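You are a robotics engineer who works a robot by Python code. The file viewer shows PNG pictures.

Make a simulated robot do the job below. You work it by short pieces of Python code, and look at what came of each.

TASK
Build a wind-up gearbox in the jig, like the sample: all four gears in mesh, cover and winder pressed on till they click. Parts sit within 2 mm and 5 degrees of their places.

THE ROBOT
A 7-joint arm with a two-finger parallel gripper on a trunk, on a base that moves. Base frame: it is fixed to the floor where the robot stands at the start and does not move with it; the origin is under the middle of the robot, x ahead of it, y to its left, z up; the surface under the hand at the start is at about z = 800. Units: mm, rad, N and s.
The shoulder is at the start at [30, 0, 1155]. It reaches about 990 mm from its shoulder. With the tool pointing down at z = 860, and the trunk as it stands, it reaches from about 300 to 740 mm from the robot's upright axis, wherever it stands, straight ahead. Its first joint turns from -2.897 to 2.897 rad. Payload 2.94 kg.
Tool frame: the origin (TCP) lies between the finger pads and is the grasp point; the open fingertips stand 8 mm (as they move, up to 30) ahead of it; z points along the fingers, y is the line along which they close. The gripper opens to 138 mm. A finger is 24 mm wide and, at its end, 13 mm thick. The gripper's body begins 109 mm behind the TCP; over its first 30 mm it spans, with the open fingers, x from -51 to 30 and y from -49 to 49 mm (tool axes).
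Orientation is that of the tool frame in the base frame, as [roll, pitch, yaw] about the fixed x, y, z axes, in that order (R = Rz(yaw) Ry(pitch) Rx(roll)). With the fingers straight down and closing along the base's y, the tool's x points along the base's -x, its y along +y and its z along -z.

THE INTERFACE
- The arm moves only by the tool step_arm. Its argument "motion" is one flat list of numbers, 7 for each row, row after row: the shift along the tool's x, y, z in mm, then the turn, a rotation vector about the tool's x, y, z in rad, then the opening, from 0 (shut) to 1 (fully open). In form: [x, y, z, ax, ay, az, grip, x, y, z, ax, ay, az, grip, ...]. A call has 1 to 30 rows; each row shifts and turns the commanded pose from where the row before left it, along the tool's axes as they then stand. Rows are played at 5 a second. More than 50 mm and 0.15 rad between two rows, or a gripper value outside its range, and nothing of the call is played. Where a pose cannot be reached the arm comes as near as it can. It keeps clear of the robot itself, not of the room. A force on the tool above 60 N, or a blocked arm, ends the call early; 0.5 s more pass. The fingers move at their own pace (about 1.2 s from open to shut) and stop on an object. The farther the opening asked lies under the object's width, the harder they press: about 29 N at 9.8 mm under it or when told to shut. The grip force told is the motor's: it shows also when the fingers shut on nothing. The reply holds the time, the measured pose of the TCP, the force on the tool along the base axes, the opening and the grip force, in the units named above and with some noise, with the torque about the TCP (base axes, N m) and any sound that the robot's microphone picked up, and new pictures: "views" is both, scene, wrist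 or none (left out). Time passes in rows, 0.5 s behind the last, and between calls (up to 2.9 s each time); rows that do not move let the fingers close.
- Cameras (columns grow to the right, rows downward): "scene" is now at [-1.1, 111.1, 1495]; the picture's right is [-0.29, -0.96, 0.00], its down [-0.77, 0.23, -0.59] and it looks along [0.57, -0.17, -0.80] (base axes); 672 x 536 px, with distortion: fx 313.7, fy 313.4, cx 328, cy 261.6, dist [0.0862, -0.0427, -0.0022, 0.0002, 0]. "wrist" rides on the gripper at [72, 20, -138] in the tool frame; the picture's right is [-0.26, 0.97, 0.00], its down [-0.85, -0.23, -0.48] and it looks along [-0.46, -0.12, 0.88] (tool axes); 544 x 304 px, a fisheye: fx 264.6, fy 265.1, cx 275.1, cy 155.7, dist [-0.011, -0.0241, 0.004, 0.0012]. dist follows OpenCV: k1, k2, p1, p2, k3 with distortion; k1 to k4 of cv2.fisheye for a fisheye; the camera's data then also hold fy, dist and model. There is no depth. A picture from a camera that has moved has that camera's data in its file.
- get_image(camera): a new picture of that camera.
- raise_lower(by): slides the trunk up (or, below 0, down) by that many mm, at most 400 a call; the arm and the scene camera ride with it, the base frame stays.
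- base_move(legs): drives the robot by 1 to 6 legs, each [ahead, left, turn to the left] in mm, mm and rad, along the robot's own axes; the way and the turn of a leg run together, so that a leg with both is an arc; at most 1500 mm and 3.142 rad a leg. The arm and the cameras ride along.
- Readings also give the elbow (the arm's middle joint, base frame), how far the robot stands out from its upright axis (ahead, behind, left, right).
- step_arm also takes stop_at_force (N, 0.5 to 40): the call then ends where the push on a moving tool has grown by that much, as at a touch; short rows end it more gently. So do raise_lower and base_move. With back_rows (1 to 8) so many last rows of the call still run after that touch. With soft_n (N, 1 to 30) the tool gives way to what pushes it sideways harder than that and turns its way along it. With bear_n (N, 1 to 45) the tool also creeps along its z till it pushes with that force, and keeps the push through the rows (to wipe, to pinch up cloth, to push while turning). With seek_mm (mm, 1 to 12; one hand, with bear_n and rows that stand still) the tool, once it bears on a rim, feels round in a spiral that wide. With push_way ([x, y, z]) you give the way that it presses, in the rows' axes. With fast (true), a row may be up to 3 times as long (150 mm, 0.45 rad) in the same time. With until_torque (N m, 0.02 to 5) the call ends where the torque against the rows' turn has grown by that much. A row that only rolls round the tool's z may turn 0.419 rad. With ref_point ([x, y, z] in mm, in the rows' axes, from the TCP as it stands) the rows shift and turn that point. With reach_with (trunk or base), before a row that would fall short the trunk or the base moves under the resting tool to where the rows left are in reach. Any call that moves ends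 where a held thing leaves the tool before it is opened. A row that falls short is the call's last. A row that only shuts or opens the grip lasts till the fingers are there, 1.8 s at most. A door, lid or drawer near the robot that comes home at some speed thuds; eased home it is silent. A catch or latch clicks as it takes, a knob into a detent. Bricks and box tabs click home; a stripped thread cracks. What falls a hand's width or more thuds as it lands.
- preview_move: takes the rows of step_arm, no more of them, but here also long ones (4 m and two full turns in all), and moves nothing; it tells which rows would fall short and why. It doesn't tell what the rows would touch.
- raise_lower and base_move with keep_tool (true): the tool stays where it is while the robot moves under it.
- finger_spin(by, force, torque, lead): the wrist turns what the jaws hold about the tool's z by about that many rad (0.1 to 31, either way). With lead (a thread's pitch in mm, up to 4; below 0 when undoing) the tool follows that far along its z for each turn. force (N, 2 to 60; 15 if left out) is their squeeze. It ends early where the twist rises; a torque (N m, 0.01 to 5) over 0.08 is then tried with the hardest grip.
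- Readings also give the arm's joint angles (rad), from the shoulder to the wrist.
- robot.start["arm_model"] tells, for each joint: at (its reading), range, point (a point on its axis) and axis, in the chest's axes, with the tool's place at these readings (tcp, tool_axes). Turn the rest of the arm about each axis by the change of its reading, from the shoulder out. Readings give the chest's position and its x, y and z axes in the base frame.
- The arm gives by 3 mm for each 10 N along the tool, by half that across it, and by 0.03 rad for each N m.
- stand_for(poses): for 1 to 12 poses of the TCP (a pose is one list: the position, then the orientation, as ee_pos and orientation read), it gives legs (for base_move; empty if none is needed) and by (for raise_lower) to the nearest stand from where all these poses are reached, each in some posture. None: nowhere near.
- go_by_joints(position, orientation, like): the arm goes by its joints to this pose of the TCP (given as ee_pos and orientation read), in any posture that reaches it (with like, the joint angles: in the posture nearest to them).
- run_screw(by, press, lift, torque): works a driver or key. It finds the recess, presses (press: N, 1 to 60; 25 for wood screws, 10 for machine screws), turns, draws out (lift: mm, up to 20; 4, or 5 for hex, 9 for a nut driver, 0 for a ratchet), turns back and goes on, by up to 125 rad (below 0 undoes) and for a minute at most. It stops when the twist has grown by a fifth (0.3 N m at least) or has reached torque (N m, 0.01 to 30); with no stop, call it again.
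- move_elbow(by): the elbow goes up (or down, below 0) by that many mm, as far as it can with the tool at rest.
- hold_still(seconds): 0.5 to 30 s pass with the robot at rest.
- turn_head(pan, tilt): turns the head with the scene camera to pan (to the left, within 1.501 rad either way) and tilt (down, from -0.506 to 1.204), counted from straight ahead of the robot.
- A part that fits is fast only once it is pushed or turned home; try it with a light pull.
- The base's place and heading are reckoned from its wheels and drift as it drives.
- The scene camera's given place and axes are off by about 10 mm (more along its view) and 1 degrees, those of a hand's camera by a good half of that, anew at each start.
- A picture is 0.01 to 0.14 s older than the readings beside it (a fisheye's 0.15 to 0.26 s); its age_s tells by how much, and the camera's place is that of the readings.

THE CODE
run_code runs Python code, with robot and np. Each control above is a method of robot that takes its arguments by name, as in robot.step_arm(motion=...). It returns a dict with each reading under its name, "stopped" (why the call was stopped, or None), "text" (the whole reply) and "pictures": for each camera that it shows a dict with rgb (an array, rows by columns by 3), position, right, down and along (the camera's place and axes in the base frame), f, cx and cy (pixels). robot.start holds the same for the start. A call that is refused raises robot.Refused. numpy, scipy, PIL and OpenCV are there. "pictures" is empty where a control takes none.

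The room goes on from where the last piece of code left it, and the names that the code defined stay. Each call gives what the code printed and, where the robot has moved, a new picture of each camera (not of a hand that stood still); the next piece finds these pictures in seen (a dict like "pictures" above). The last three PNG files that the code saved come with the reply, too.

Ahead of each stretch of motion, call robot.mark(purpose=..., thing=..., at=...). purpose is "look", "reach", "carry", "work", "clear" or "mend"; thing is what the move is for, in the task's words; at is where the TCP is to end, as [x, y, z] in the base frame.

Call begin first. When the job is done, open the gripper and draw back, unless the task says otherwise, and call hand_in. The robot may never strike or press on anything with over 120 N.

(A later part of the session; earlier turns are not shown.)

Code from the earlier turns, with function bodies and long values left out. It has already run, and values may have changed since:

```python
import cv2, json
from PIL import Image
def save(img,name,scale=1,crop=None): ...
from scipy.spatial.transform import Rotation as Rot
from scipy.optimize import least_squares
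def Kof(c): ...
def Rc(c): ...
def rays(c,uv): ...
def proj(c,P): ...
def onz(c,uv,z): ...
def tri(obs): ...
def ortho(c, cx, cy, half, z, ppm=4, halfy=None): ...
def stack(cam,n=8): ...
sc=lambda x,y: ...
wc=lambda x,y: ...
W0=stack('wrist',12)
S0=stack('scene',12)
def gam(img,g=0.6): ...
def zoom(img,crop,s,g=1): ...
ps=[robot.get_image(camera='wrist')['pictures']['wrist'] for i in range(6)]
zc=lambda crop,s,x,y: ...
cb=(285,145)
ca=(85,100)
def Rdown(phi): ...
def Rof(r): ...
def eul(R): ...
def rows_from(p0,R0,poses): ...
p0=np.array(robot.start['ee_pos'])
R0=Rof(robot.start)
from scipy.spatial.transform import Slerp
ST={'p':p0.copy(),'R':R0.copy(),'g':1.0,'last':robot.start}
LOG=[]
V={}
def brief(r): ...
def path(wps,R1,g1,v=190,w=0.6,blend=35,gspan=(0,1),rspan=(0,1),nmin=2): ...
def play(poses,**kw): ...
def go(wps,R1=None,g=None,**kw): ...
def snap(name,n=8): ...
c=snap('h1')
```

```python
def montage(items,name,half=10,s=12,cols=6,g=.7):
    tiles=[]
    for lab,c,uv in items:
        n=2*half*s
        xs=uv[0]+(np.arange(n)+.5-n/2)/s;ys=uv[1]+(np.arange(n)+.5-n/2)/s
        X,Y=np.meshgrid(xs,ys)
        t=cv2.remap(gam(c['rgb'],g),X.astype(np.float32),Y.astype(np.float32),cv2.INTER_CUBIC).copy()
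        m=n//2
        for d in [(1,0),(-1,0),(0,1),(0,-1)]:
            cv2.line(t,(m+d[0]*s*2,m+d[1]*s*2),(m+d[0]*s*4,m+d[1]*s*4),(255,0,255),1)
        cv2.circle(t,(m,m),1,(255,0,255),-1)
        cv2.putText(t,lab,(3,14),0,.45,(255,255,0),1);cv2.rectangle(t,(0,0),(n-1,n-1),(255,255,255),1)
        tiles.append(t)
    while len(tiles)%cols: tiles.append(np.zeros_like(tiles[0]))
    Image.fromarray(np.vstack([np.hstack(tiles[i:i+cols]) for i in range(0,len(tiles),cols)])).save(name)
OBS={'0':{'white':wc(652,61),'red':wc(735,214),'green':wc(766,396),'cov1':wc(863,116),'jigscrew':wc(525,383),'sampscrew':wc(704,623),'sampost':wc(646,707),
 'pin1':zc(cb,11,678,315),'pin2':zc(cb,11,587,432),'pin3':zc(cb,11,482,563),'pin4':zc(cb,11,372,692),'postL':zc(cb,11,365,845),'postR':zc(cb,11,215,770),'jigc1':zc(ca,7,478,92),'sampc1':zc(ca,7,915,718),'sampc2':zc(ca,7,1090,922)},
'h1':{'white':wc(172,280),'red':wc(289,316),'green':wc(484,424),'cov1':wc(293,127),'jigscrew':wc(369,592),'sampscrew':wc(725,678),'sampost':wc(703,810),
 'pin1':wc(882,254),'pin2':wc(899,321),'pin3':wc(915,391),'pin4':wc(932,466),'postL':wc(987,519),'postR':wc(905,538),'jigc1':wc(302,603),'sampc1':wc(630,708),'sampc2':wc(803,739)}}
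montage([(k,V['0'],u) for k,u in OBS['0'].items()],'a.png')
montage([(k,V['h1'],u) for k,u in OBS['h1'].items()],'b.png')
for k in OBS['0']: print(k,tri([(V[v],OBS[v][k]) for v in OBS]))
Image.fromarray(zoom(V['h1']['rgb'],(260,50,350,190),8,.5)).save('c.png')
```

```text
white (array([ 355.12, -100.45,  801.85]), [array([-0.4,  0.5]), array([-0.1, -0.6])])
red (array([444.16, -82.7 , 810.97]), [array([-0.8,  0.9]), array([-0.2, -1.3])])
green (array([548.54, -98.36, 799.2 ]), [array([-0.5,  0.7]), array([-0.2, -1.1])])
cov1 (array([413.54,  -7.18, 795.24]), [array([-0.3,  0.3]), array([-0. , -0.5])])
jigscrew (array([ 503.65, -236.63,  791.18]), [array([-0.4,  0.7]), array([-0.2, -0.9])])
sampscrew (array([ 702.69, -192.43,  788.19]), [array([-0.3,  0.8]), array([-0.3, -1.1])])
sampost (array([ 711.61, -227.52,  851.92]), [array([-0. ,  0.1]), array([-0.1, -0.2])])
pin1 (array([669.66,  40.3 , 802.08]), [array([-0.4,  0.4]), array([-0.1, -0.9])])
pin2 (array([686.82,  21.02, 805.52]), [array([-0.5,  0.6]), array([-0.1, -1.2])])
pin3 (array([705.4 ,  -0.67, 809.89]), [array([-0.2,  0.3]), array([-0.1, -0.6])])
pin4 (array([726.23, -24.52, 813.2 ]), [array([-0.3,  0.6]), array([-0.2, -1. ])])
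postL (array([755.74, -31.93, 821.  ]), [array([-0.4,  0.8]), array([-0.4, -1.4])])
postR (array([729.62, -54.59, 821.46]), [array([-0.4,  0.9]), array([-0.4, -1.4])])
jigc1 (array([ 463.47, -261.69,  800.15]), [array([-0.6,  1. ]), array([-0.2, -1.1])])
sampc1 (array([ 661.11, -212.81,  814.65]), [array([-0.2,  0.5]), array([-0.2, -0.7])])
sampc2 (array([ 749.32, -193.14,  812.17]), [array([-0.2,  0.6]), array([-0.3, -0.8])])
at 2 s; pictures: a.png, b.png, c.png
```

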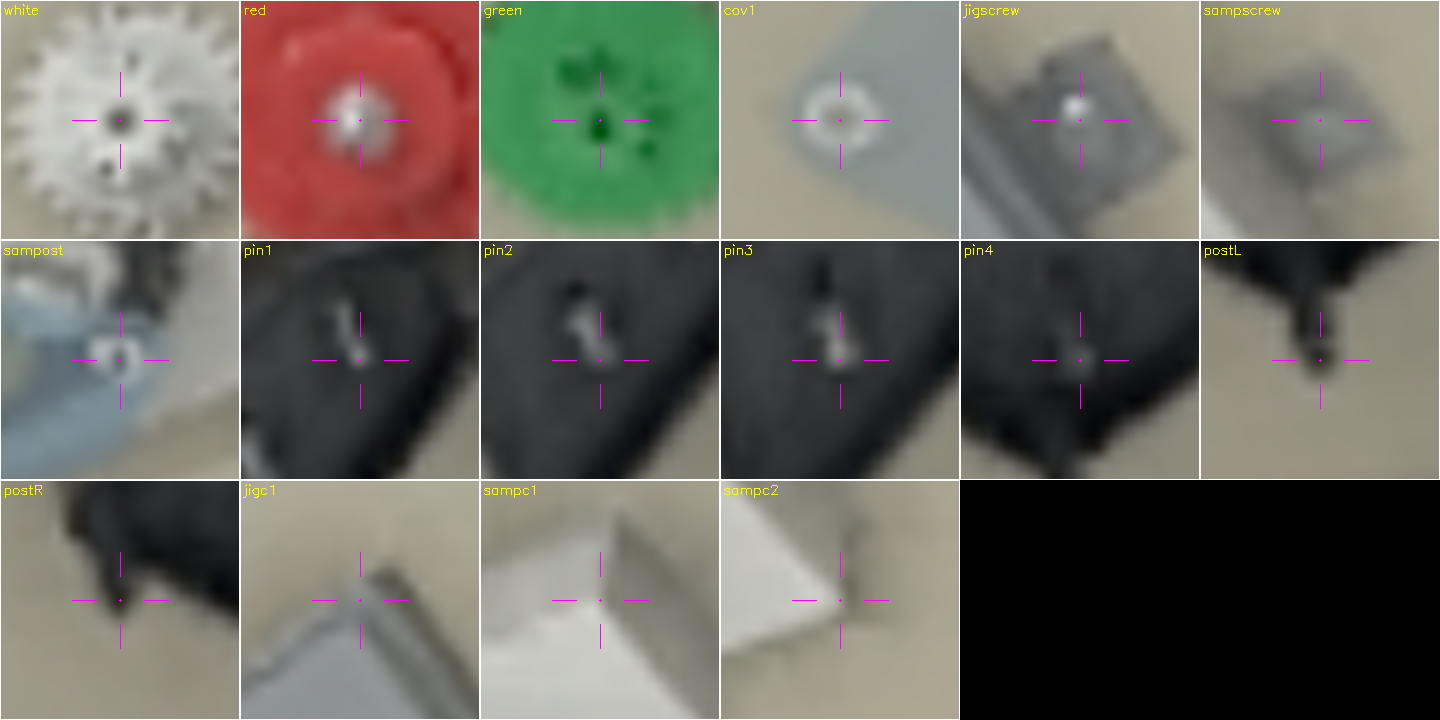

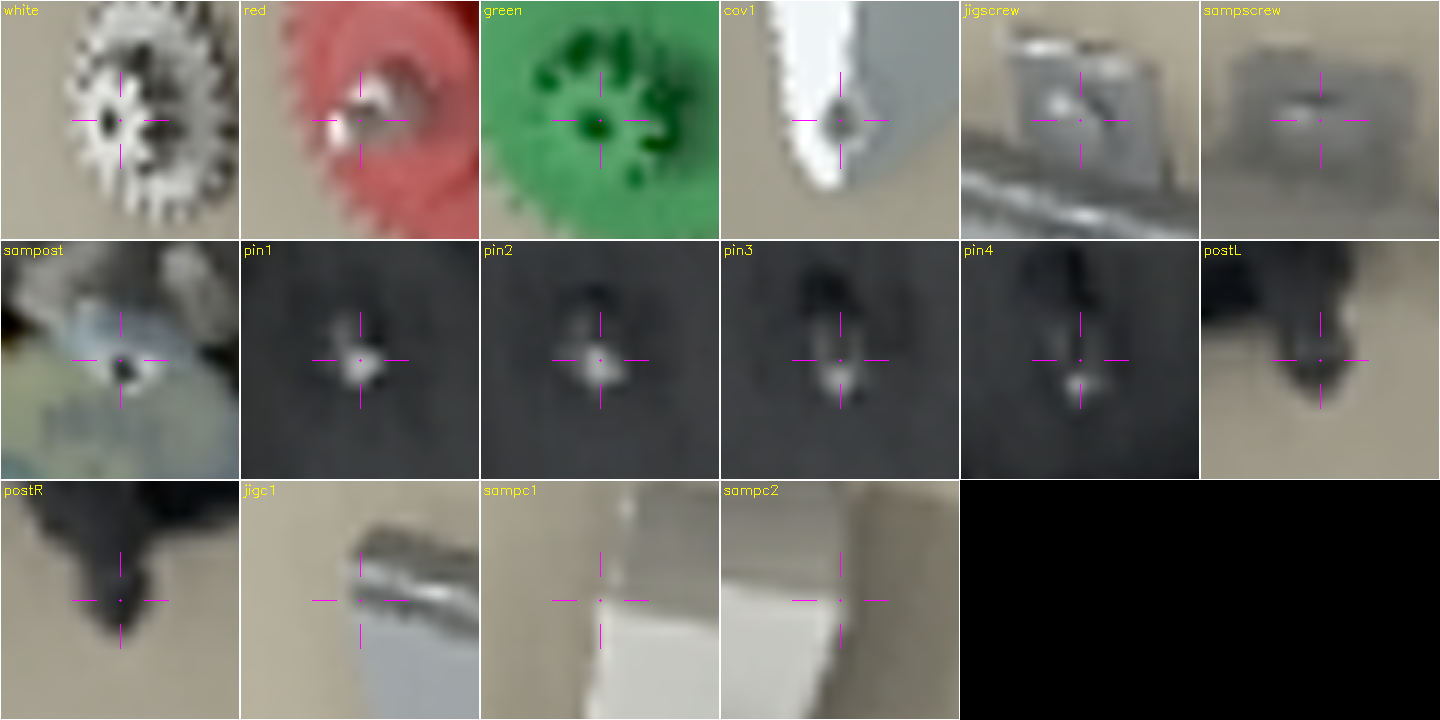

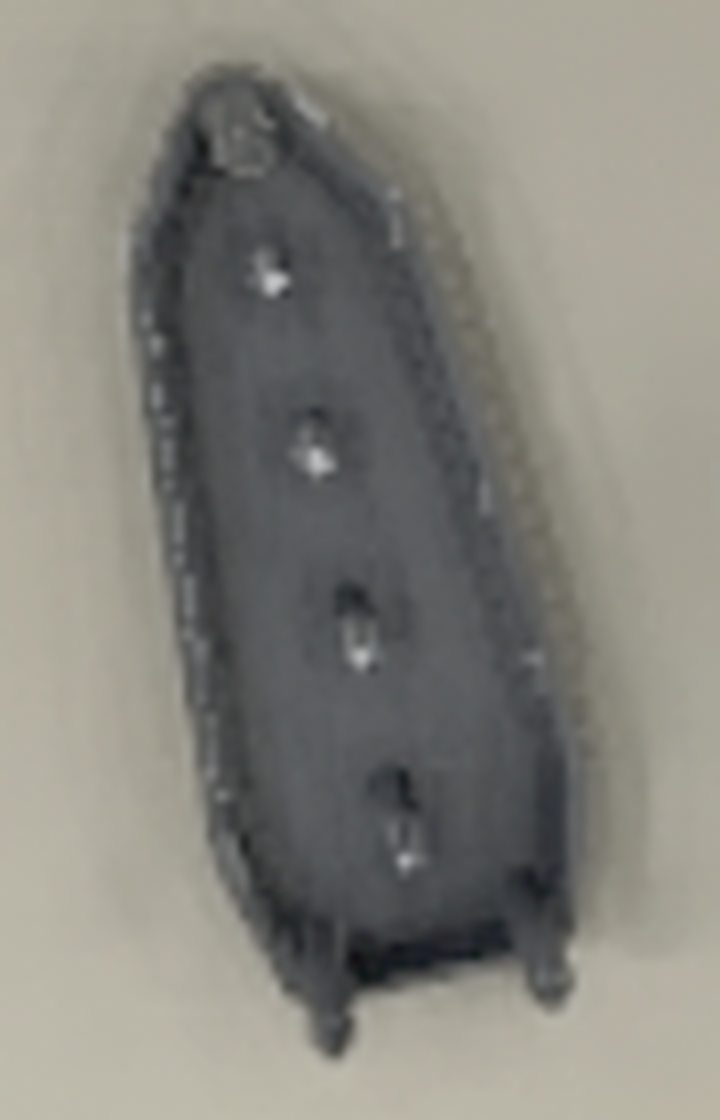

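```python
def adj(v,k,dx,dy,s=12): OBS[v][k]=(OBS[v][k][0]+dx/s,OBS[v][k][1]+dy/s)
for k,d in {'white':(0,1),'green':(0,8),'cov1':(2,-2),'red':(-2,2),'jigscrew':(0,6),'sampscrew':(2,4),'sampost':(0,0),'pin1':(0,0),'pin2':(2,0),'pin3':(0,-4),'pin4':(0,2),'postL':(2,10),'postR':(0,12),'sampc1':(0,0),'sampc2':(4,0)}.items(): adj('0',k,*d)
for k,d in {'white':(-10,2),'green':(-5,8),'cov1':(0,-2),'red':(-4,2),'jigscrew':(0,-2),'sampscrew':(0,-2),'sampost':(3,10),'pin1':(2,8),'pin2':(3,10),'pin3':(2,24),'pin4':(2,27),'postL':(2,32),'postR':(0,28),'sampc1':(-2,2),'sampc2':(2,0)}.items(): adj('h1',k,*d)
for v in OBS: OBS[v].pop('jigc1')
Image.fromarray(np.hstack([zoom(V['0']['rgb'],(140,150,200,230),10,.6),zoom(V['0']['rgb'],(372,95,432,175),10,.6)])).save('a.png')
Image.fromarray(np.hstack([zoom(V['h1']['rgb'],(165,135,225,215),10,.6),zoom(V['h1']['rgb'],(340,95,400,175),10,.6)])).save('b.png')
```

```text
at 2 s; pictures: a.png, b.png
```

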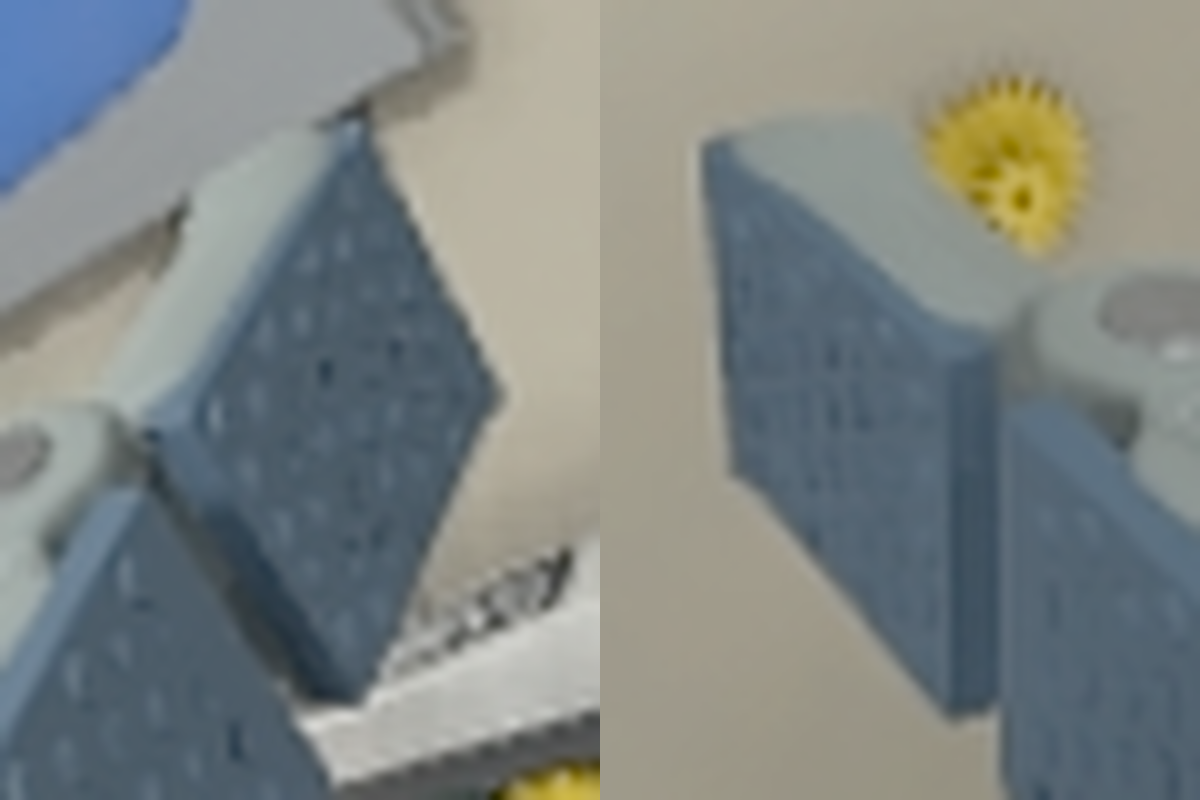

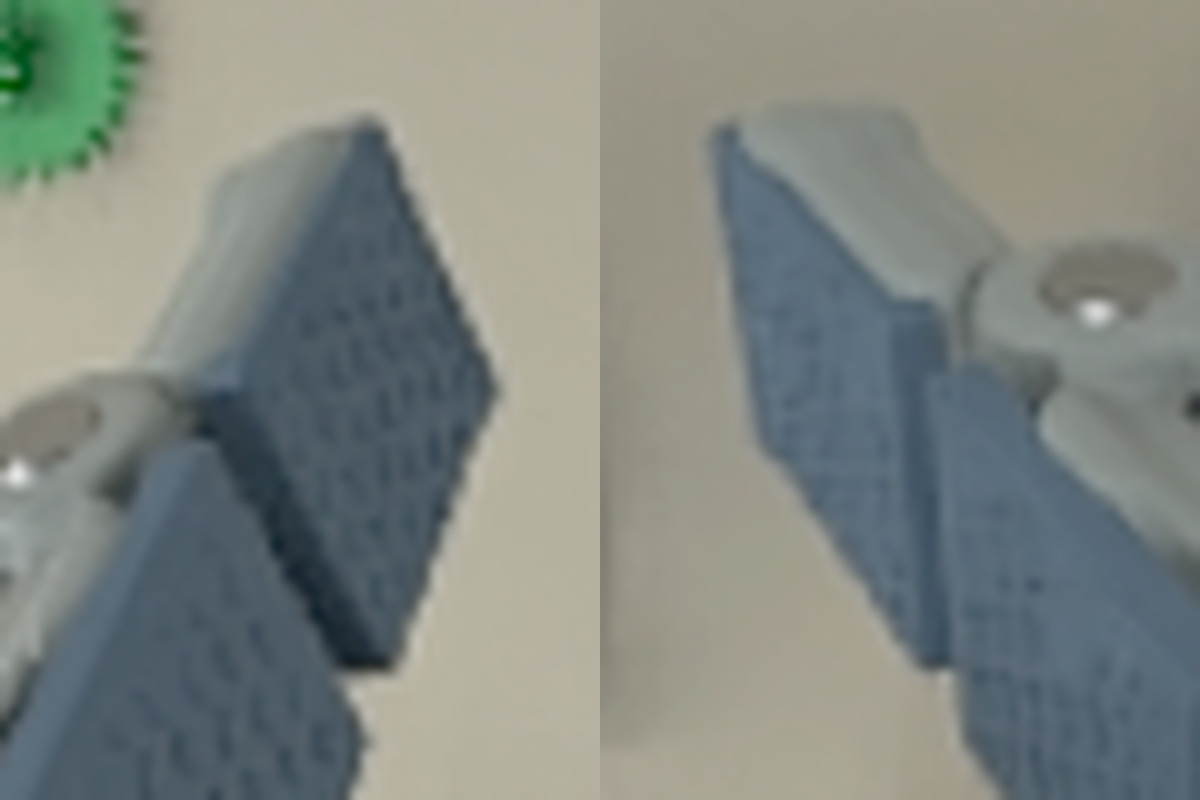

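```python
def fz(o,pts,off=0,s=10): return [zc(o,s,x-off,y) for x,y in pts]
FING={'0':fz((140,150),[(363,115),(503,392),(185,415),(362,704)])+fz((372,95),[(703,145),(733,472),(947,365),(950,720)],600),
      'h1':fz((165,135),[(377,115),(500,388),(238,388),(393,670)])+fz((340,95),[(712,132),(760,445),(890,315),(922,668)],600)}
def nominal():
    Rs=[c['tR'].T@Rc(c) for c in V.values()];ts=[c['tR'].T@(c['position']-c['tp']) for c in V.values()]
    return Rot.from_matrix(Rs).mean().as_matrix(),np.mean(ts,0)
def mk(c,R,t):
    d=dict(c);d['position']=t;d['right'],d['down'],d['along']=R[:,0],R[:,1],R[:,2];return d
Rn,tn=nominal();print(Rn,tn)
tn=np.array([72,19.3,-138.2])
def toolpose(c):
    R=Rc(c)@Rn.T;return R,c['position']-R@tn
CAL={'x':np.zeros(6)}
def bundle(sp=.4,sr=.0015,verbose=True):
    vs=list(OBS);names=sorted({k for v in vs for k in OBS[v] if sum(k in OBS[u] for u in vs)>1});fv=list(FING)
    X0=[tri([(V[v],OBS[v][k]) for v in vs if k in OBS[v]])[0] for k in names]
    x0=np.r_[CAL['x'],np.zeros(6*len(vs)),np.ravel(X0),[12,28,0],[15]*len(fv)]
    def unpack(x):
        i=6;dv=x[i:i+6*len(vs)].reshape(-1,6);i+=6*len(vs);P=x[i:i+3*len(names)].reshape(-1,3);i+=3*len(names)
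        return x[:6],dv,P,x[i:i+3],x[i+3:]
    def res(x,show=False):
        m,dv,P,fp,zt=unpack(x);Rm=Rot.from_rotvec(m[3:]/1000).as_matrix()@Rn;tm=tn+m[:3]
        o=[m[:3]/5,m[3:]/10,(dv[:,:3]/sp).ravel(),(dv[:,3:]/1000/sr).ravel(),[(fp[0]-12)/1,fp[2]/.5]]
        for v,d in zip(vs,dv):
            R,t=toolpose(V[v]);R=Rot.from_rotvec(d[3:]/1000).as_matrix()@R;t=t+d[:3]
            c=mk(V[v],R@Rm,t+R@tm);ks=[k for k in names if k in OBS[v]]
            if not ks: continue
            e=proj(c,P[[names.index(k) for k in ks]])-np.array([OBS[v][k] for k in ks]);o.append(e.ravel()/.35)
            if show: print(v,'dv',d,'rms',np.sqrt((e**2).mean()).round(2),{k:list(np.round(q,1)) for k,q in zip(ks,e) if np.abs(q).max()>.7})
        for v,z in zip(fv,zt):
            c=mk(V[v],Rm,tm);h=V[v]['w']/2+fp[2]
            Q=np.array([[sx*fp[0],sy*h,z-l*fp[1]] for sy in(-1,1) for l in (0,1) for sx in (1,-1)])
            ok=[i for i,u in enumerate(FING[v]) if u is not None]
            e=proj(c,Q[ok])-np.array([FING[v][i] for i in ok]);o.append(e.ravel()/.5)
            if show: print('finger',v,'w',V[v]['w'],'ztip',round(z,2),'rms',np.sqrt((e**2).mean()).round(2))
        return np.concatenate([np.ravel(a) for a in o])
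    s=least_squares(res,x0,loss='soft_l1',f_scale=2)
    m,dv,P,fp,zt=unpack(s.x);sd=np.sqrt(np.diag(np.linalg.inv(s.jac.T@s.jac)))
    CAL.update(x=m,Rm=Rot.from_rotvec(m[3:]/1000).as_matrix()@Rn,tm=tn+m[:3],dv=dict(zip(vs,dv)),P=dict(zip(names,P)))
    if verbose:
        res(s.x,True);print('mount',m,'sd',sd[:6],'pad',fp)
        for k,p,q in zip(names,P,unpack(sd)[2]): print(' ',k,p,'sd',q)
def tpose(v):
    R,t=toolpose(V[v]);d=CAL['dv'].get(v,np.zeros(6));return Rot.from_rotvec(d[3:]/1000).as_matrix()@R,t+d[:3]
def cam(v):
    R,t=tpose(v);return mk(V[v],R@CAL['Rm'],t+R@CAL['tm'])
def camT(v): return mk(V[v],CAL['Rm'],CAL['tm'])
bundle()
```

```text
[[-0.26 -0.85 -0.46]
 [ 0.97 -0.23 -0.13]
 [ 0.   -0.48  0.88]] [  72.29   18.45 -138.22]
0 dv [ 0.11 -0.01  0.23  0.23 -1.54 -1.25] rms 0.14 {}
h1 dv [-0.11  0.01 -0.23 -0.05  0.61  1.1 ] rms 0.1 {}
finger 0 w 138.1 ztip 9.24 rms 0.54
finger h1 w 103.3 ztip 22.23 rms 0.84
mount [  4.71  -2.47   0.01  -7.69 -11.72   5.65] sd [0.83 0.57 5.   2.92 4.33 1.95] pad [11.47 33.79  0.63]
  cov1 [413.75  -5.34 794.94] sd [1.43 0.82 5.29]
  green [547.79 -97.28 802.96] sd [1.05 1.   5.46]
  jigscrew [ 502.25 -234.78  792.57] sd [1.27 1.57 5.67]
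  pin1 [668.33  40.15 808.08] sd [0.84 0.93 5.89]
  pin2 [685.45  20.86 811.51] sd [0.9  0.95 5.91]
  pin3 [704.2   -1.66 814.98] sd [1.   1.03 5.94]
  pin4 [724.95 -25.74 819.36] sd [1.14 1.14 5.96]
  postL [753.82 -33.15 829.44] sd [1.41 1.22 6.01]
  postR [728.04 -55.66 828.8 ] sd [1.12 1.23 5.85]
  red [443.54 -81.39 811.72] sd [1.29 0.85 5.33]
  sampc1 [ 658.69 -212.84  817.21] sd [0.99 1.68 5.74]
  sampc2 [ 747.57 -193.5   815.42] sd [1.3  1.86 5.96]
  sampost [ 709.52 -229.    854.45] sd [1.09 1.81 5.7 ]
  sampscrew [ 700.94 -192.14  791.75] sd [1.12 1.77 5.96]
  white [354.82 -98.1  802.62] sd [1.58 0.9  5.41]
at 2 s; pictures: none, as the robot has not moved
```

```python
P=CAL['P'];u=(P['pin4']-P['pin1'])[:2];u/=np.linalg.norm(u);ph=np.arctan2(u[1],u[0]);G=P['pin1'][:2]+48*u;print(G,np.degrees(ph))
go([(G[0],G[1],868)],Rdown(ph),0.55,v=130)
c=snap('h2');save(c['rgb'],'a.png',3)
Image.fromarray(zoom(c['rgb'],(190,0,370,230),6,.5)).save('b.png')
```

```text
[699.61   3.75] -49.32896069806496
t 4.0 pos [699.2, 3.3, 867.9] ori [3.136, 0.002, 2.284] F [0.1, 1.4, 0.1] M [0.0, -0.01, 0.04] w 76.2 gf 0.1 stopped None
  | joints allow a turn about the tool's z of: [2.443, -4.189]
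  err [-0.41 -0.45 -0.1 ] rot mrad [ 2.14 -5.54  3.37]
h2 cam in tool [  70.79   19.81 -137.83] along [-459.1  -125.01  879.53]
at 4 s; pictures: scene, wrist, a.png, b.png
```

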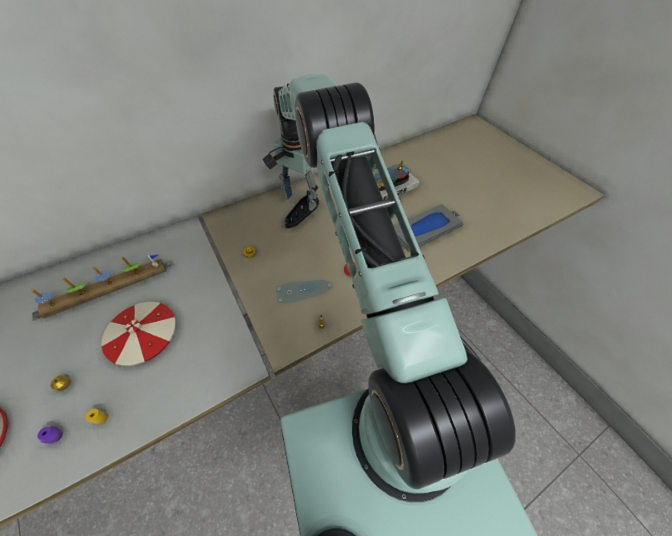

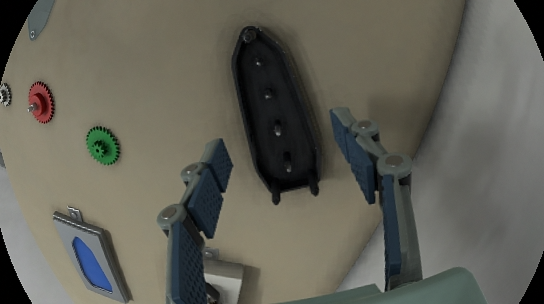

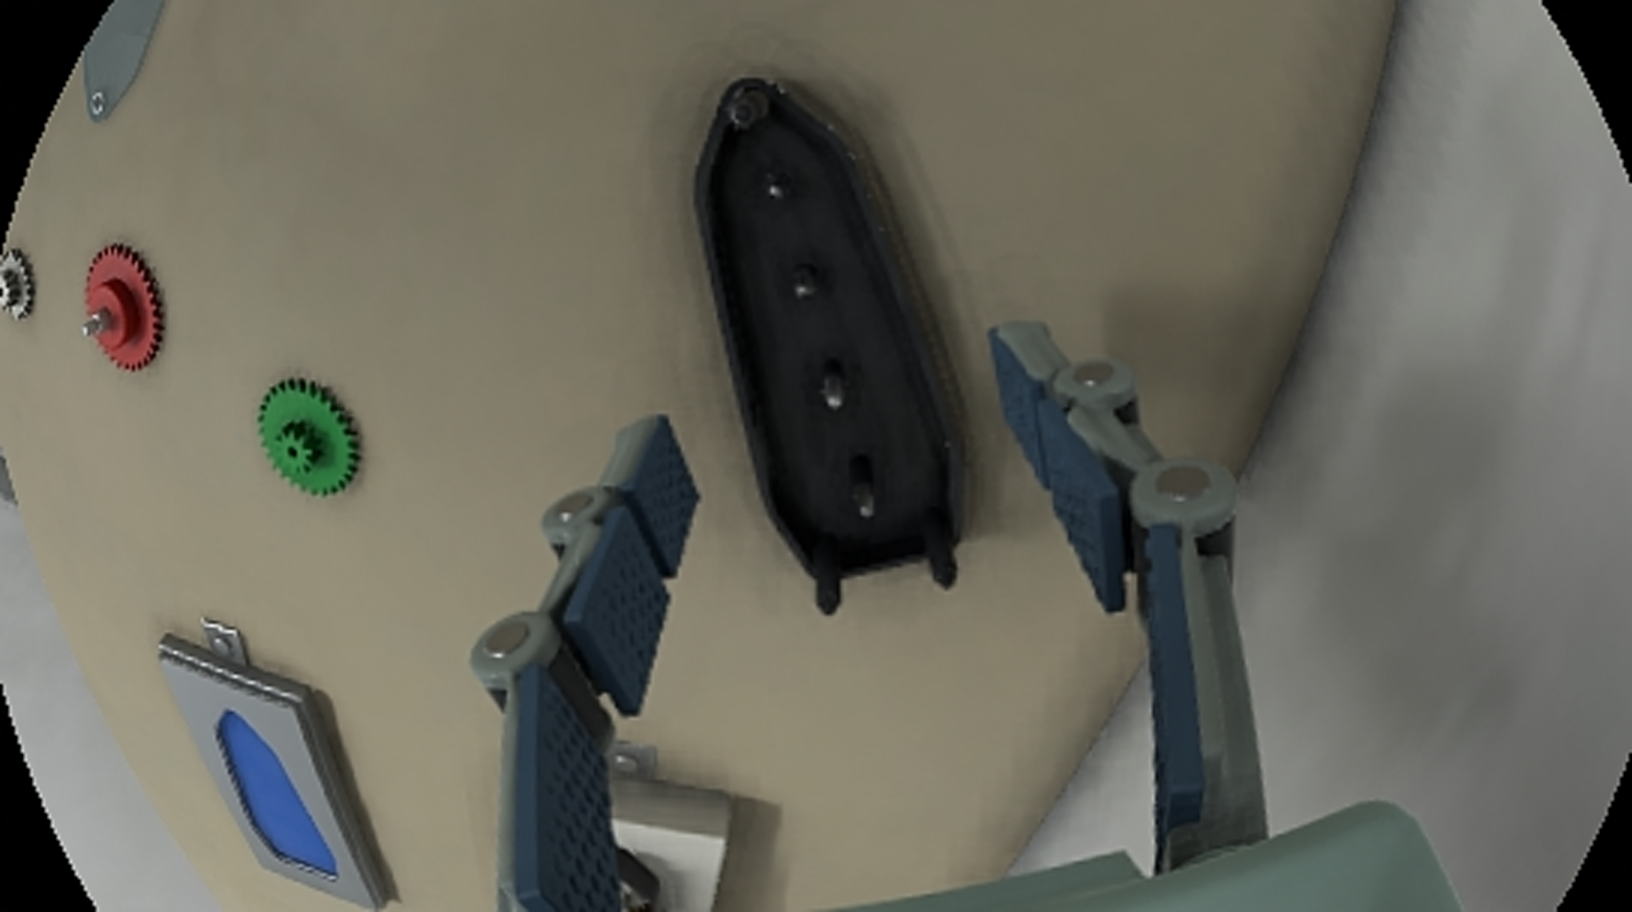

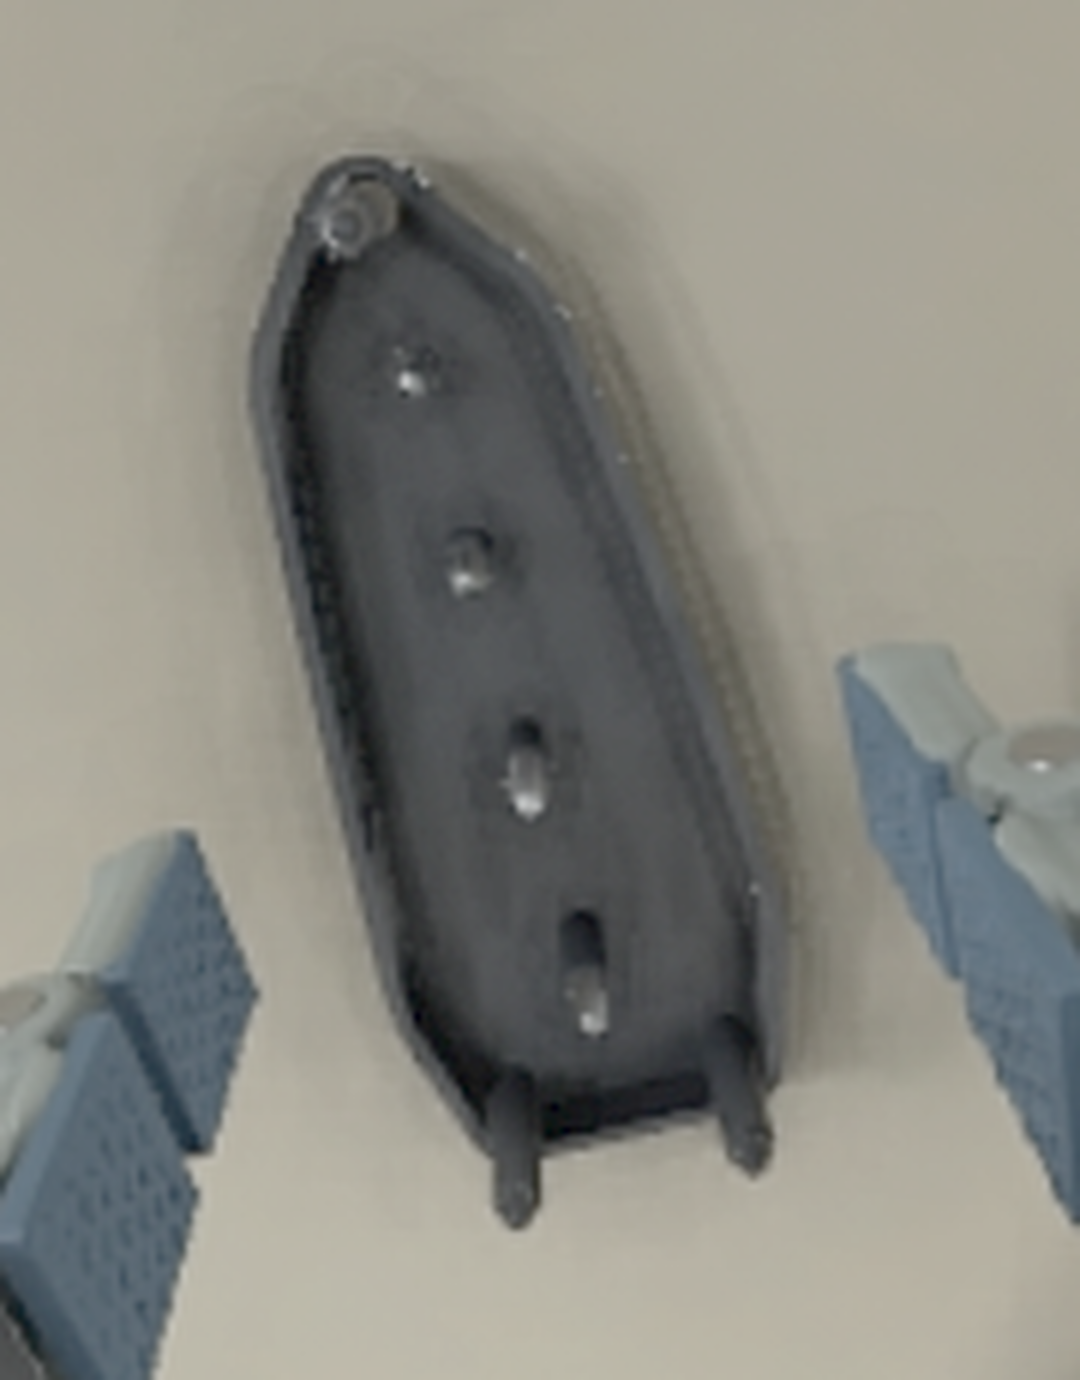

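```python
def predict(v,keys=None,extra={}):
    c=cam(v);OBS[v]={}
    for k,p in CAL['P'].items():
        if keys and k not in keys: continue
        uv=proj(c,p)
        if 4<uv[0]<540 and 4<uv[1]<300: OBS[v][k]=tuple(uv)
    OBS[v].update(extra)
predict('h2',['cov1','green','red','jigscrew','sampscrew','pin1','pin2','pin3','pin4','postL','postR','sampc2'])
montage([(k,V['h2'],u) for k,u in OBS['h2'].items()],'a.png')
Image.fromarray(np.hstack([zoom(V['h2']['rgb'],(185,130,245,210),10,.6),zoom(V['h2']['rgb'],(320,95,380,175),10,.6)])).save('b.png')
Image.fromarray(zoom(V['h2']['rgb'],(45,200,140,304),11,.8)).save('c.png')
for v in V:
    R,t=toolpose(V[v]);c=V[v]
    print(v,'camderived-cmd',t-c['cp'],Rot.from_matrix(R@c['cR'].T).as_rotvec()*1000,'read-cmd',c['tp']-c['cp'],Rot.from_matrix(c['tR']@c['cR'].T).as_rotvec()*1000)
```

```text
0 camderived-cmd [-0.82 -1.87 -0.09] [-1.08 -0.59 -0.81] read-cmd [0. 0. 0.] [0. 0. 0.]
h1 camderived-cmd [ 0.09 -0.98 -0.26] [-0.64  0.11  1.96] read-cmd [-0.2 -0.9 -0.4] [-1.81  0.53  1.15]
h2 camderived-cmd [ 0.58 -0.81 -0.61] [ 3.59 -3.95  3.96] read-cmd [-0.41 -0.45 -0.1 ] [ 2.14 -5.54  3.37]
at 4 s; pictures: a.png, b.png, c.png
```

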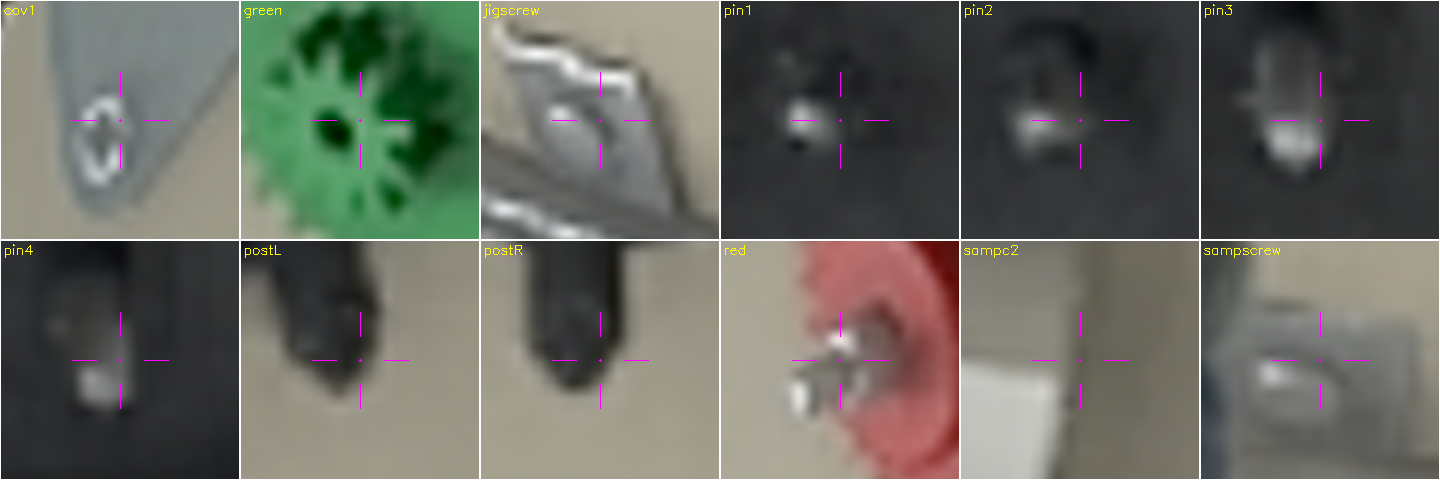

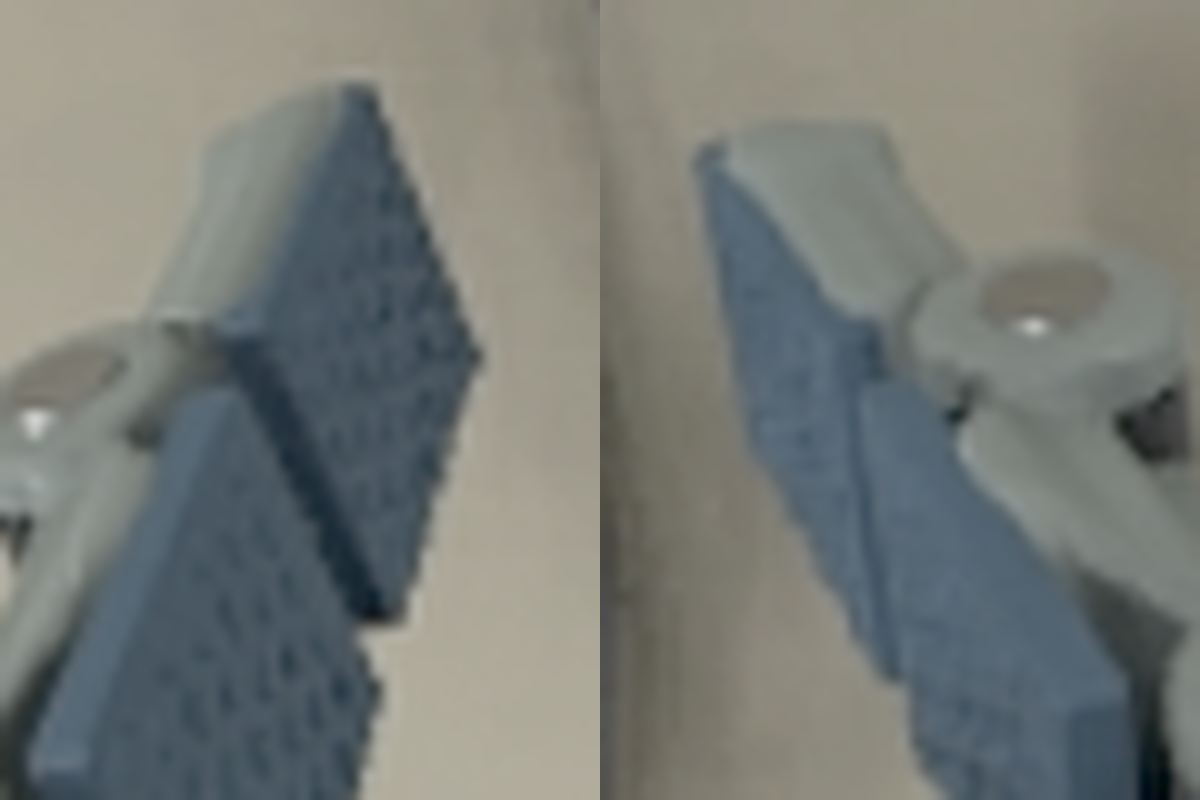

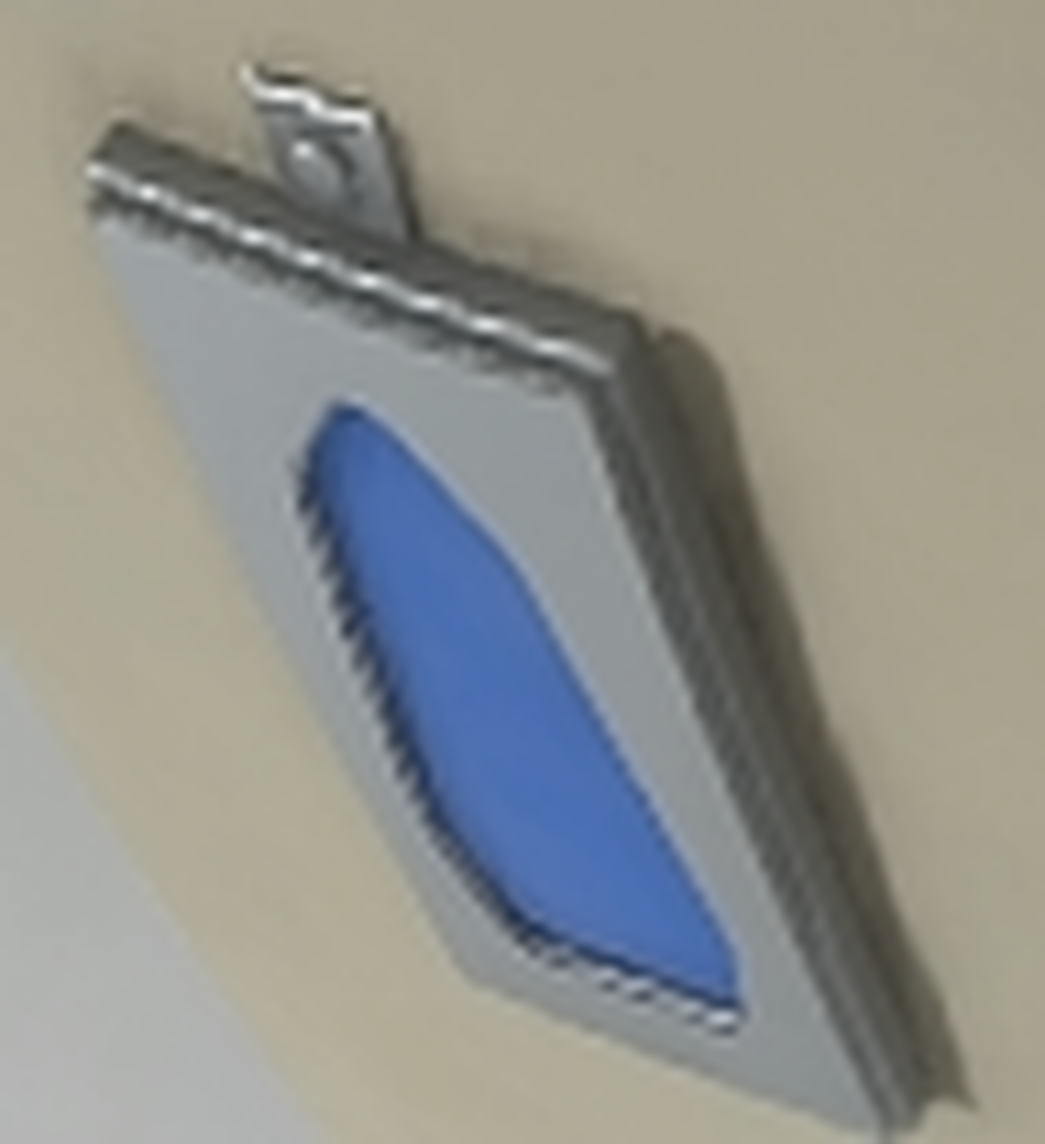

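```python
for k,d in {'cov1':(-19,20),'green':(-27,12),'jigscrew':(-24,14),'pin1':(-32,4),'pin2':(-32,14),'pin3':(-26,30),'pin4':(-18,30),'postL':(-24,20),'postR':(-26,18),'red':(-28,24),'sampc2':(-20,18),'sampscrew':(-24,24)}.items(): adj('h2',k,*d)
FING['h2']=fz((185,130),[(372,85),(480,355),(268,332),(402,622)])+fz((320,95),[(697,155),(753,458),(845,335),(888,678)],600)
cc=(45,200)
OBS['h2'].update({'jb1':zc(cc,11,120,118),'jb2':zc(cc,11,640,318),'jt2':zc(cc,11,575,398),'jt1':zc(cc,11,88,222),'jt4':zc(cc,11,470,982)})
OBS['0'].update({'jb1':zc(ca,7,493,73),'jb2':zc(ca,7,715,375),'jt2':zc(ca,7,680,385),'jt1':zc(ca,7,474,103),'jt4':zc(ca,7,68,425)})
OBS['h2']['post0']=zc((190,0),6,345,225);OBS['h1']['post0']=zc((260,50),8,243,150);OBS['0']['post0']=zc(cb,11,790,278)
montage([(k+v,V[v],OBS[v][k]) for k in ['jb1','jb2','jt1','jt2','jt4','post0'] for v in OBS if k in OBS[v]],'a.png')
bundle()
```

```text
0 dv [ 0.19  0.11  0.2   0.56 -2.27 -0.24] rms 0.32 {'jb2': [np.float64(0.3), np.float64(-1.1)]}
h1 dv [-0.53 -0.6   0.14 -1.83  2.1   0.19] rms 0.17 {}
h2 dv [ 0.27  0.43 -0.37  0.82 -0.67 -0.14] rms 0.26 {}
finger 0 w 138.1 ztip 9.96 rms 0.58
finger h1 w 103.3 ztip 23.0 rms 0.82
finger h2 w 76.2 ztip 28.65 rms 0.93
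mount [  5.02  -2.4    0.81  -7.47 -13.39   6.26] sd [0.66 0.45 5.02 2.41 3.02 1.67] pad [11.44 33.59  0.75]
  cov1 [414.3   -5.69 796.32] sd [0.98 0.69 5.16]
  green [547.32 -96.52 805.21] sd [0.74 0.8  5.19]
  jb1 [ 459.07 -256.08  791.44] sd [1.13 1.34 5.37]
  jb2 [ 553.19 -230.57  795.36] sd [0.94 1.3  5.35]
  jigscrew [ 501.94 -232.55  796.04] sd [0.9  1.16 5.29]
  jt1 [ 463.02 -257.48  807.32] sd [1.04 1.29 5.33]
  jt2 [ 549.13 -235.58  807.46] sd [0.87 1.23 5.3 ]
  jt4 [ 506.97 -446.32  804.98] sd [1.24 2.51 5.62]
  pin1 [666.96  40.05 810.93] sd [0.55 0.7  5.35]
  pin2 [683.92  20.68 814.4 ] sd [0.57 0.74 5.37]
  pin3 [702.83  -2.02 817.92] sd [0.65 0.86 5.4 ]
  pin4 [723.64 -25.79 822.09] sd [0.77 0.98 5.4 ]
  post0 [652.63  56.56 828.09] sd [0.53 0.64 5.3 ]
  postL [751.56 -32.78 832.16] sd [0.95 1.03 5.39]
  postR [726.15 -55.15 831.21] sd [0.71 1.02 5.31]
  red [443.96 -80.99 814.45] sd [0.93 0.73 5.17]
  sampc1 [ 657.39 -211.29  819.89] sd [0.84 1.36 5.36]
  sampc2 [ 745.38 -191.9   818.4 ] sd [0.82 1.42 5.35]
  sampost [ 707.83 -227.33  856.84] sd [0.94 1.46 5.33]
  sampscrew [ 698.97 -190.32  795.73] sd [0.72 1.35 5.36]
  white [355.7  -97.46 804.69] sd [1.09 0.84 5.31]
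at 4 s; pictures: a.png
```

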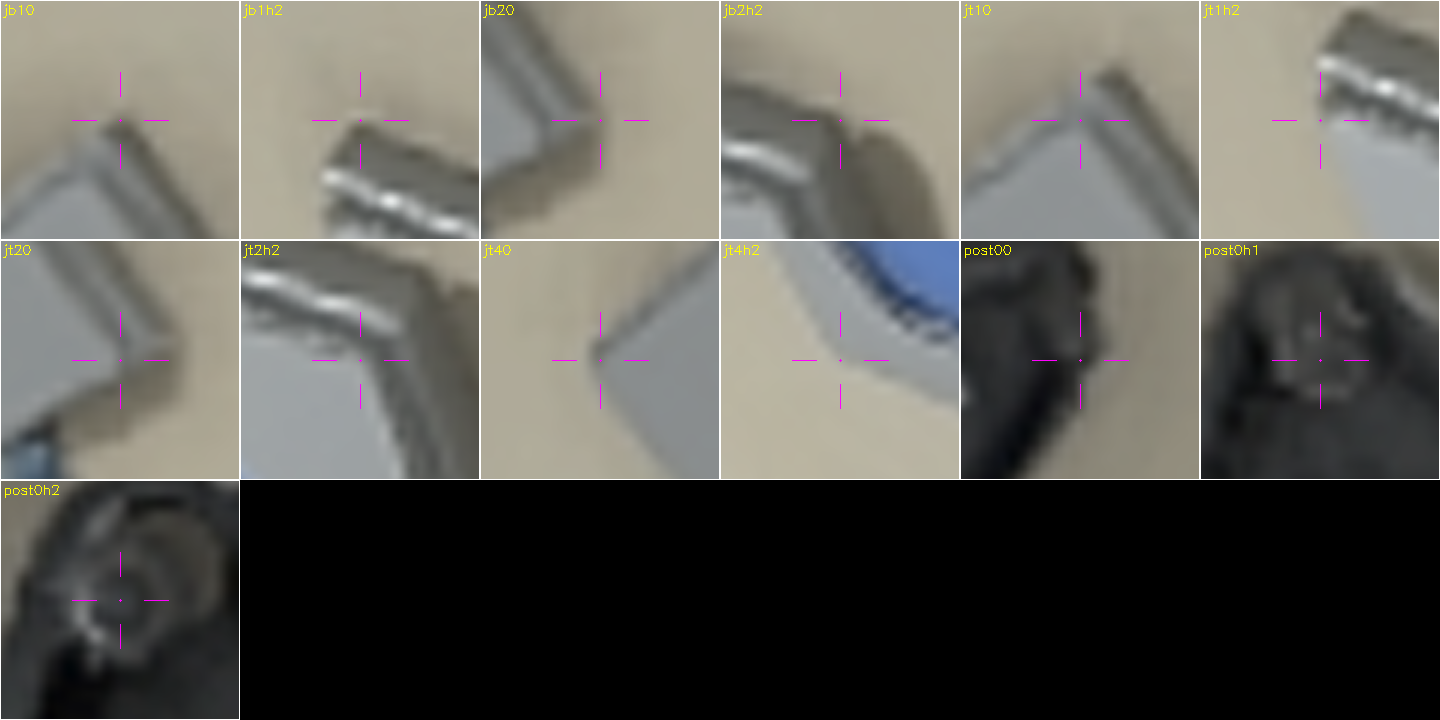

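```python
import inspect
_b=bundle
def bundle(sp=.5,sr=.0015,verbose=True,show=None):
    vs=list(OBS);names=sorted({k for v in vs for k in OBS[v] if sum(k in OBS[u] for u in vs)>1});fv=list(FING)
    X0=[tri([(V[v],OBS[v][k]) for v in vs if k in OBS[v]])[0] for k in names]
    x0=np.r_[CAL['x'],np.zeros(6*len(vs)),np.ravel(X0),[12,33,0],[20]*len(fv)]
    def unpack(x):
        i=6;dv=x[i:i+6*len(vs)].reshape(-1,6);i+=6*len(vs);P=x[i:i+3*len(names)].reshape(-1,3);i+=3*len(names)
        return x[:6],dv,P,x[i:i+3],x[i+3:]
    TP={v:toolpose(V[v]) for v in vs}
    def res(x,sh=False):
        m,dv,P,fp,zt=unpack(x);Rm=Rot.from_rotvec(m[3:]/1000).as_matrix()@Rn;tm=tn+m[:3]
        o=[m[:3]/5,m[3:]/10,(dv[:,:3]/sp).ravel(),(dv[:,3:]/1000/sr).ravel(),[(fp[0]-12)/1,fp[2]/.5,(zt[0]-8)/.3]]
        for v,d in zip(vs,dv):
            R,t=TP[v];R=Rot.from_rotvec(d[3:]/1000).as_matrix()@R;t=t+d[:3]
            c=mk(V[v],R@Rm,t+R@tm);ks=[k for k in names if k in OBS[v]]
            if not ks: continue
            e=proj(c,P[[names.index(k) for k in ks]])-np.array([OBS[v][k] for k in ks]);o.append(e.ravel()/.35)
            if sh: print(v,'dv',d,'rms',np.sqrt((e**2).mean()).round(2),{k:np.round(q,1).tolist() for k,q in zip(ks,e) if np.abs(q).max()>.7})
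        for v,z in zip(fv,zt):
            c=mk(V[v],Rm,tm);h=V[v]['w']/2+fp[2]
            Q=np.array([[sx*fp[0],sy*h,z-l*fp[1]] for sy in(-1,1) for l in (0,1) for sx in (1,-1)])
            ok=[i for i,u in enumerate(FING[v]) if u is not None]
            e=proj(c,Q[ok])-np.array([FING[v][i] for i in ok]);o.append(e.ravel()/.7)
            if sh: print('finger',v,'w',V[v]['w'],'ztip',round(z,2),'rms',np.sqrt((e**2).mean()).round(2))
        return np.concatenate([np.ravel(a) for a in o])
    s=least_squares(res,x0,loss='soft_l1',f_scale=2)
    m,dv,P,fp,zt=unpack(s.x);sd=np.sqrt(np.diag(np.linalg.inv(s.jac.T@s.jac)))
    CAL.update(x=m,Rm=Rot.from_rotvec(m[3:]/1000).as_matrix()@Rn,tm=tn+m[:3],dv=dict(zip(vs,dv)),P=dict(zip(names,P)))
    if verbose:
        res(s.x,True);print('mount',m,'sd',sd[:6],'pad',fp)
        for k,p,q in zip(names,P,unpack(sd)[2]):
            if show is None or any(k.startswith(a) for a in show): print(' ',k,p,'sd',q)
def toolpose(c):
    R=Rc(c)@Rn.T;t=c['position']-R@tn
    return Rot.from_matrix([R,c['tR']]).mean().as_matrix(),(t+c['tp'])/2
OBS['0'].pop('post0');OBS['0'].pop('jb2')
bundle()
def orthoF(c,o,ph,z,xr,yr,ppm=6,g=.6,grid=10):
    # picture: right = along heading ph, up = its left
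    a=np.array([np.cos(ph),np.sin(ph)]);b=np.array([-a[1],a[0]])
    xs=xr[0]+(np.arange(int((xr[1]-xr[0])*ppm))+.5)/ppm;ys=yr[1]-(np.arange(int((yr[1]-yr[0])*ppm))+.5)/ppm
    X,Y=np.meshgrid(xs,ys);Pw=np.array(o[:2])+X[...,None]*a+Y[...,None]*b
    uv=proj(c,np.concatenate([Pw,np.full(X.shape+(1,),z)],-1)).astype(np.float32)
    im=cv2.remap(gam(c['rgb'],g),uv[...,0],uv[...,1],cv2.INTER_CUBIC).copy()
    if grid:
        for x in np.arange(np.ceil(xr[0]/grid)*grid,xr[1],grid):
            for y in np.arange(np.ceil(yr[0]/grid)*grid,yr[1],grid):
                q=(int((x-xr[0])*ppm),int((yr[1]-y)*ppm));cv2.circle(im,q,2 if (x==0 or y==0) else 1,(255,0,255),-1)
    return im
P=CAL['P'];u=(P['pin4']-P['pin1'])[:2];ph=np.arctan2(u[1],u[0]);print(np.degrees(ph))
Image.fromarray(np.vstack([orthoF(cam(v),P['pin1'],ph,807,(-45,135),(-38,38),6,.5) for v in ['0','h1','h2']])).save('a.png')
```

```text
0 dv [ 0.25  0.06  0.19  0.26 -1.33 -0.56] rms 0.26 {'jb1': [0.3, -0.7]}
h1 dv [-0.64 -0.4   0.19 -1.45  1.37  0.59] rms 0.16 {}
h2 dv [ 0.31  0.33 -0.41  0.93 -0.54 -0.23] rms 0.24 {}
finger 0 w 138.1 ztip 8.0 rms 0.62
finger h1 w 103.3 ztip 20.97 rms 0.82
finger h2 w 76.2 ztip 26.56 rms 0.96
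mount [  4.79  -1.97  -0.45  -5.04 -14.11   7.7 ] sd [0.74 0.51 1.14 2.73 3.21 1.97] pad [11.42 33.37  0.56]
  cov1 [414.82  -5.32 798.88] sd [1.06 0.75 1.36]
  green [547.25 -96.   807.92] sd [0.81 0.87 1.4 ]
  jb1 [ 459.02 -254.92  794.69] sd [1.25 1.44 1.9 ]
  jigscrew [ 501.8  -231.5   799.18] sd [1.   1.24 1.64]
  jt1 [ 462.97 -256.27  810.52] sd [1.12 1.36 1.74]
  jt2 [ 548.8  -234.59  810.52] sd [0.95 1.33 1.69]
  jt4 [ 506.46 -444.35  808.76] sd [1.35 2.65 2.4 ]
  pin1 [666.67  39.94 813.34] sd [0.62 0.74 2.01]
  pin2 [683.53  20.63 816.84] sd [0.64 0.79 2.05]
  pin3 [702.33  -2.   820.36] sd [0.71 0.91 2.12]
  pin4 [723.02 -25.73 824.51] sd [0.82 1.03 2.11]
  post0 [652.4   56.34 828.65] sd [0.6  0.73 2.85]
  postL [750.82 -32.71 834.54] sd [1.01 1.1  2.11]
  postR [725.5  -54.96 833.65] sd [0.78 1.09 1.88]
  red [444.26 -80.37 817.12] sd [0.99 0.78 1.35]
  sampc1 [ 656.77 -210.5   822.82] sd [0.9  1.46 1.89]
  sampc2 [ 744.43 -191.3   821.2 ] sd [0.89 1.52 1.91]
  sampost [ 707.03 -226.5   859.62] sd [0.99 1.57 1.84]
  sampscrew [ 698.18 -189.71  798.65] sd [0.79 1.44 1.9 ]
  white [356.31 -96.72 807.58] sd [1.18 0.91 1.8 ]
-49.36322844653575
at 4 s; pictures: a.png
```

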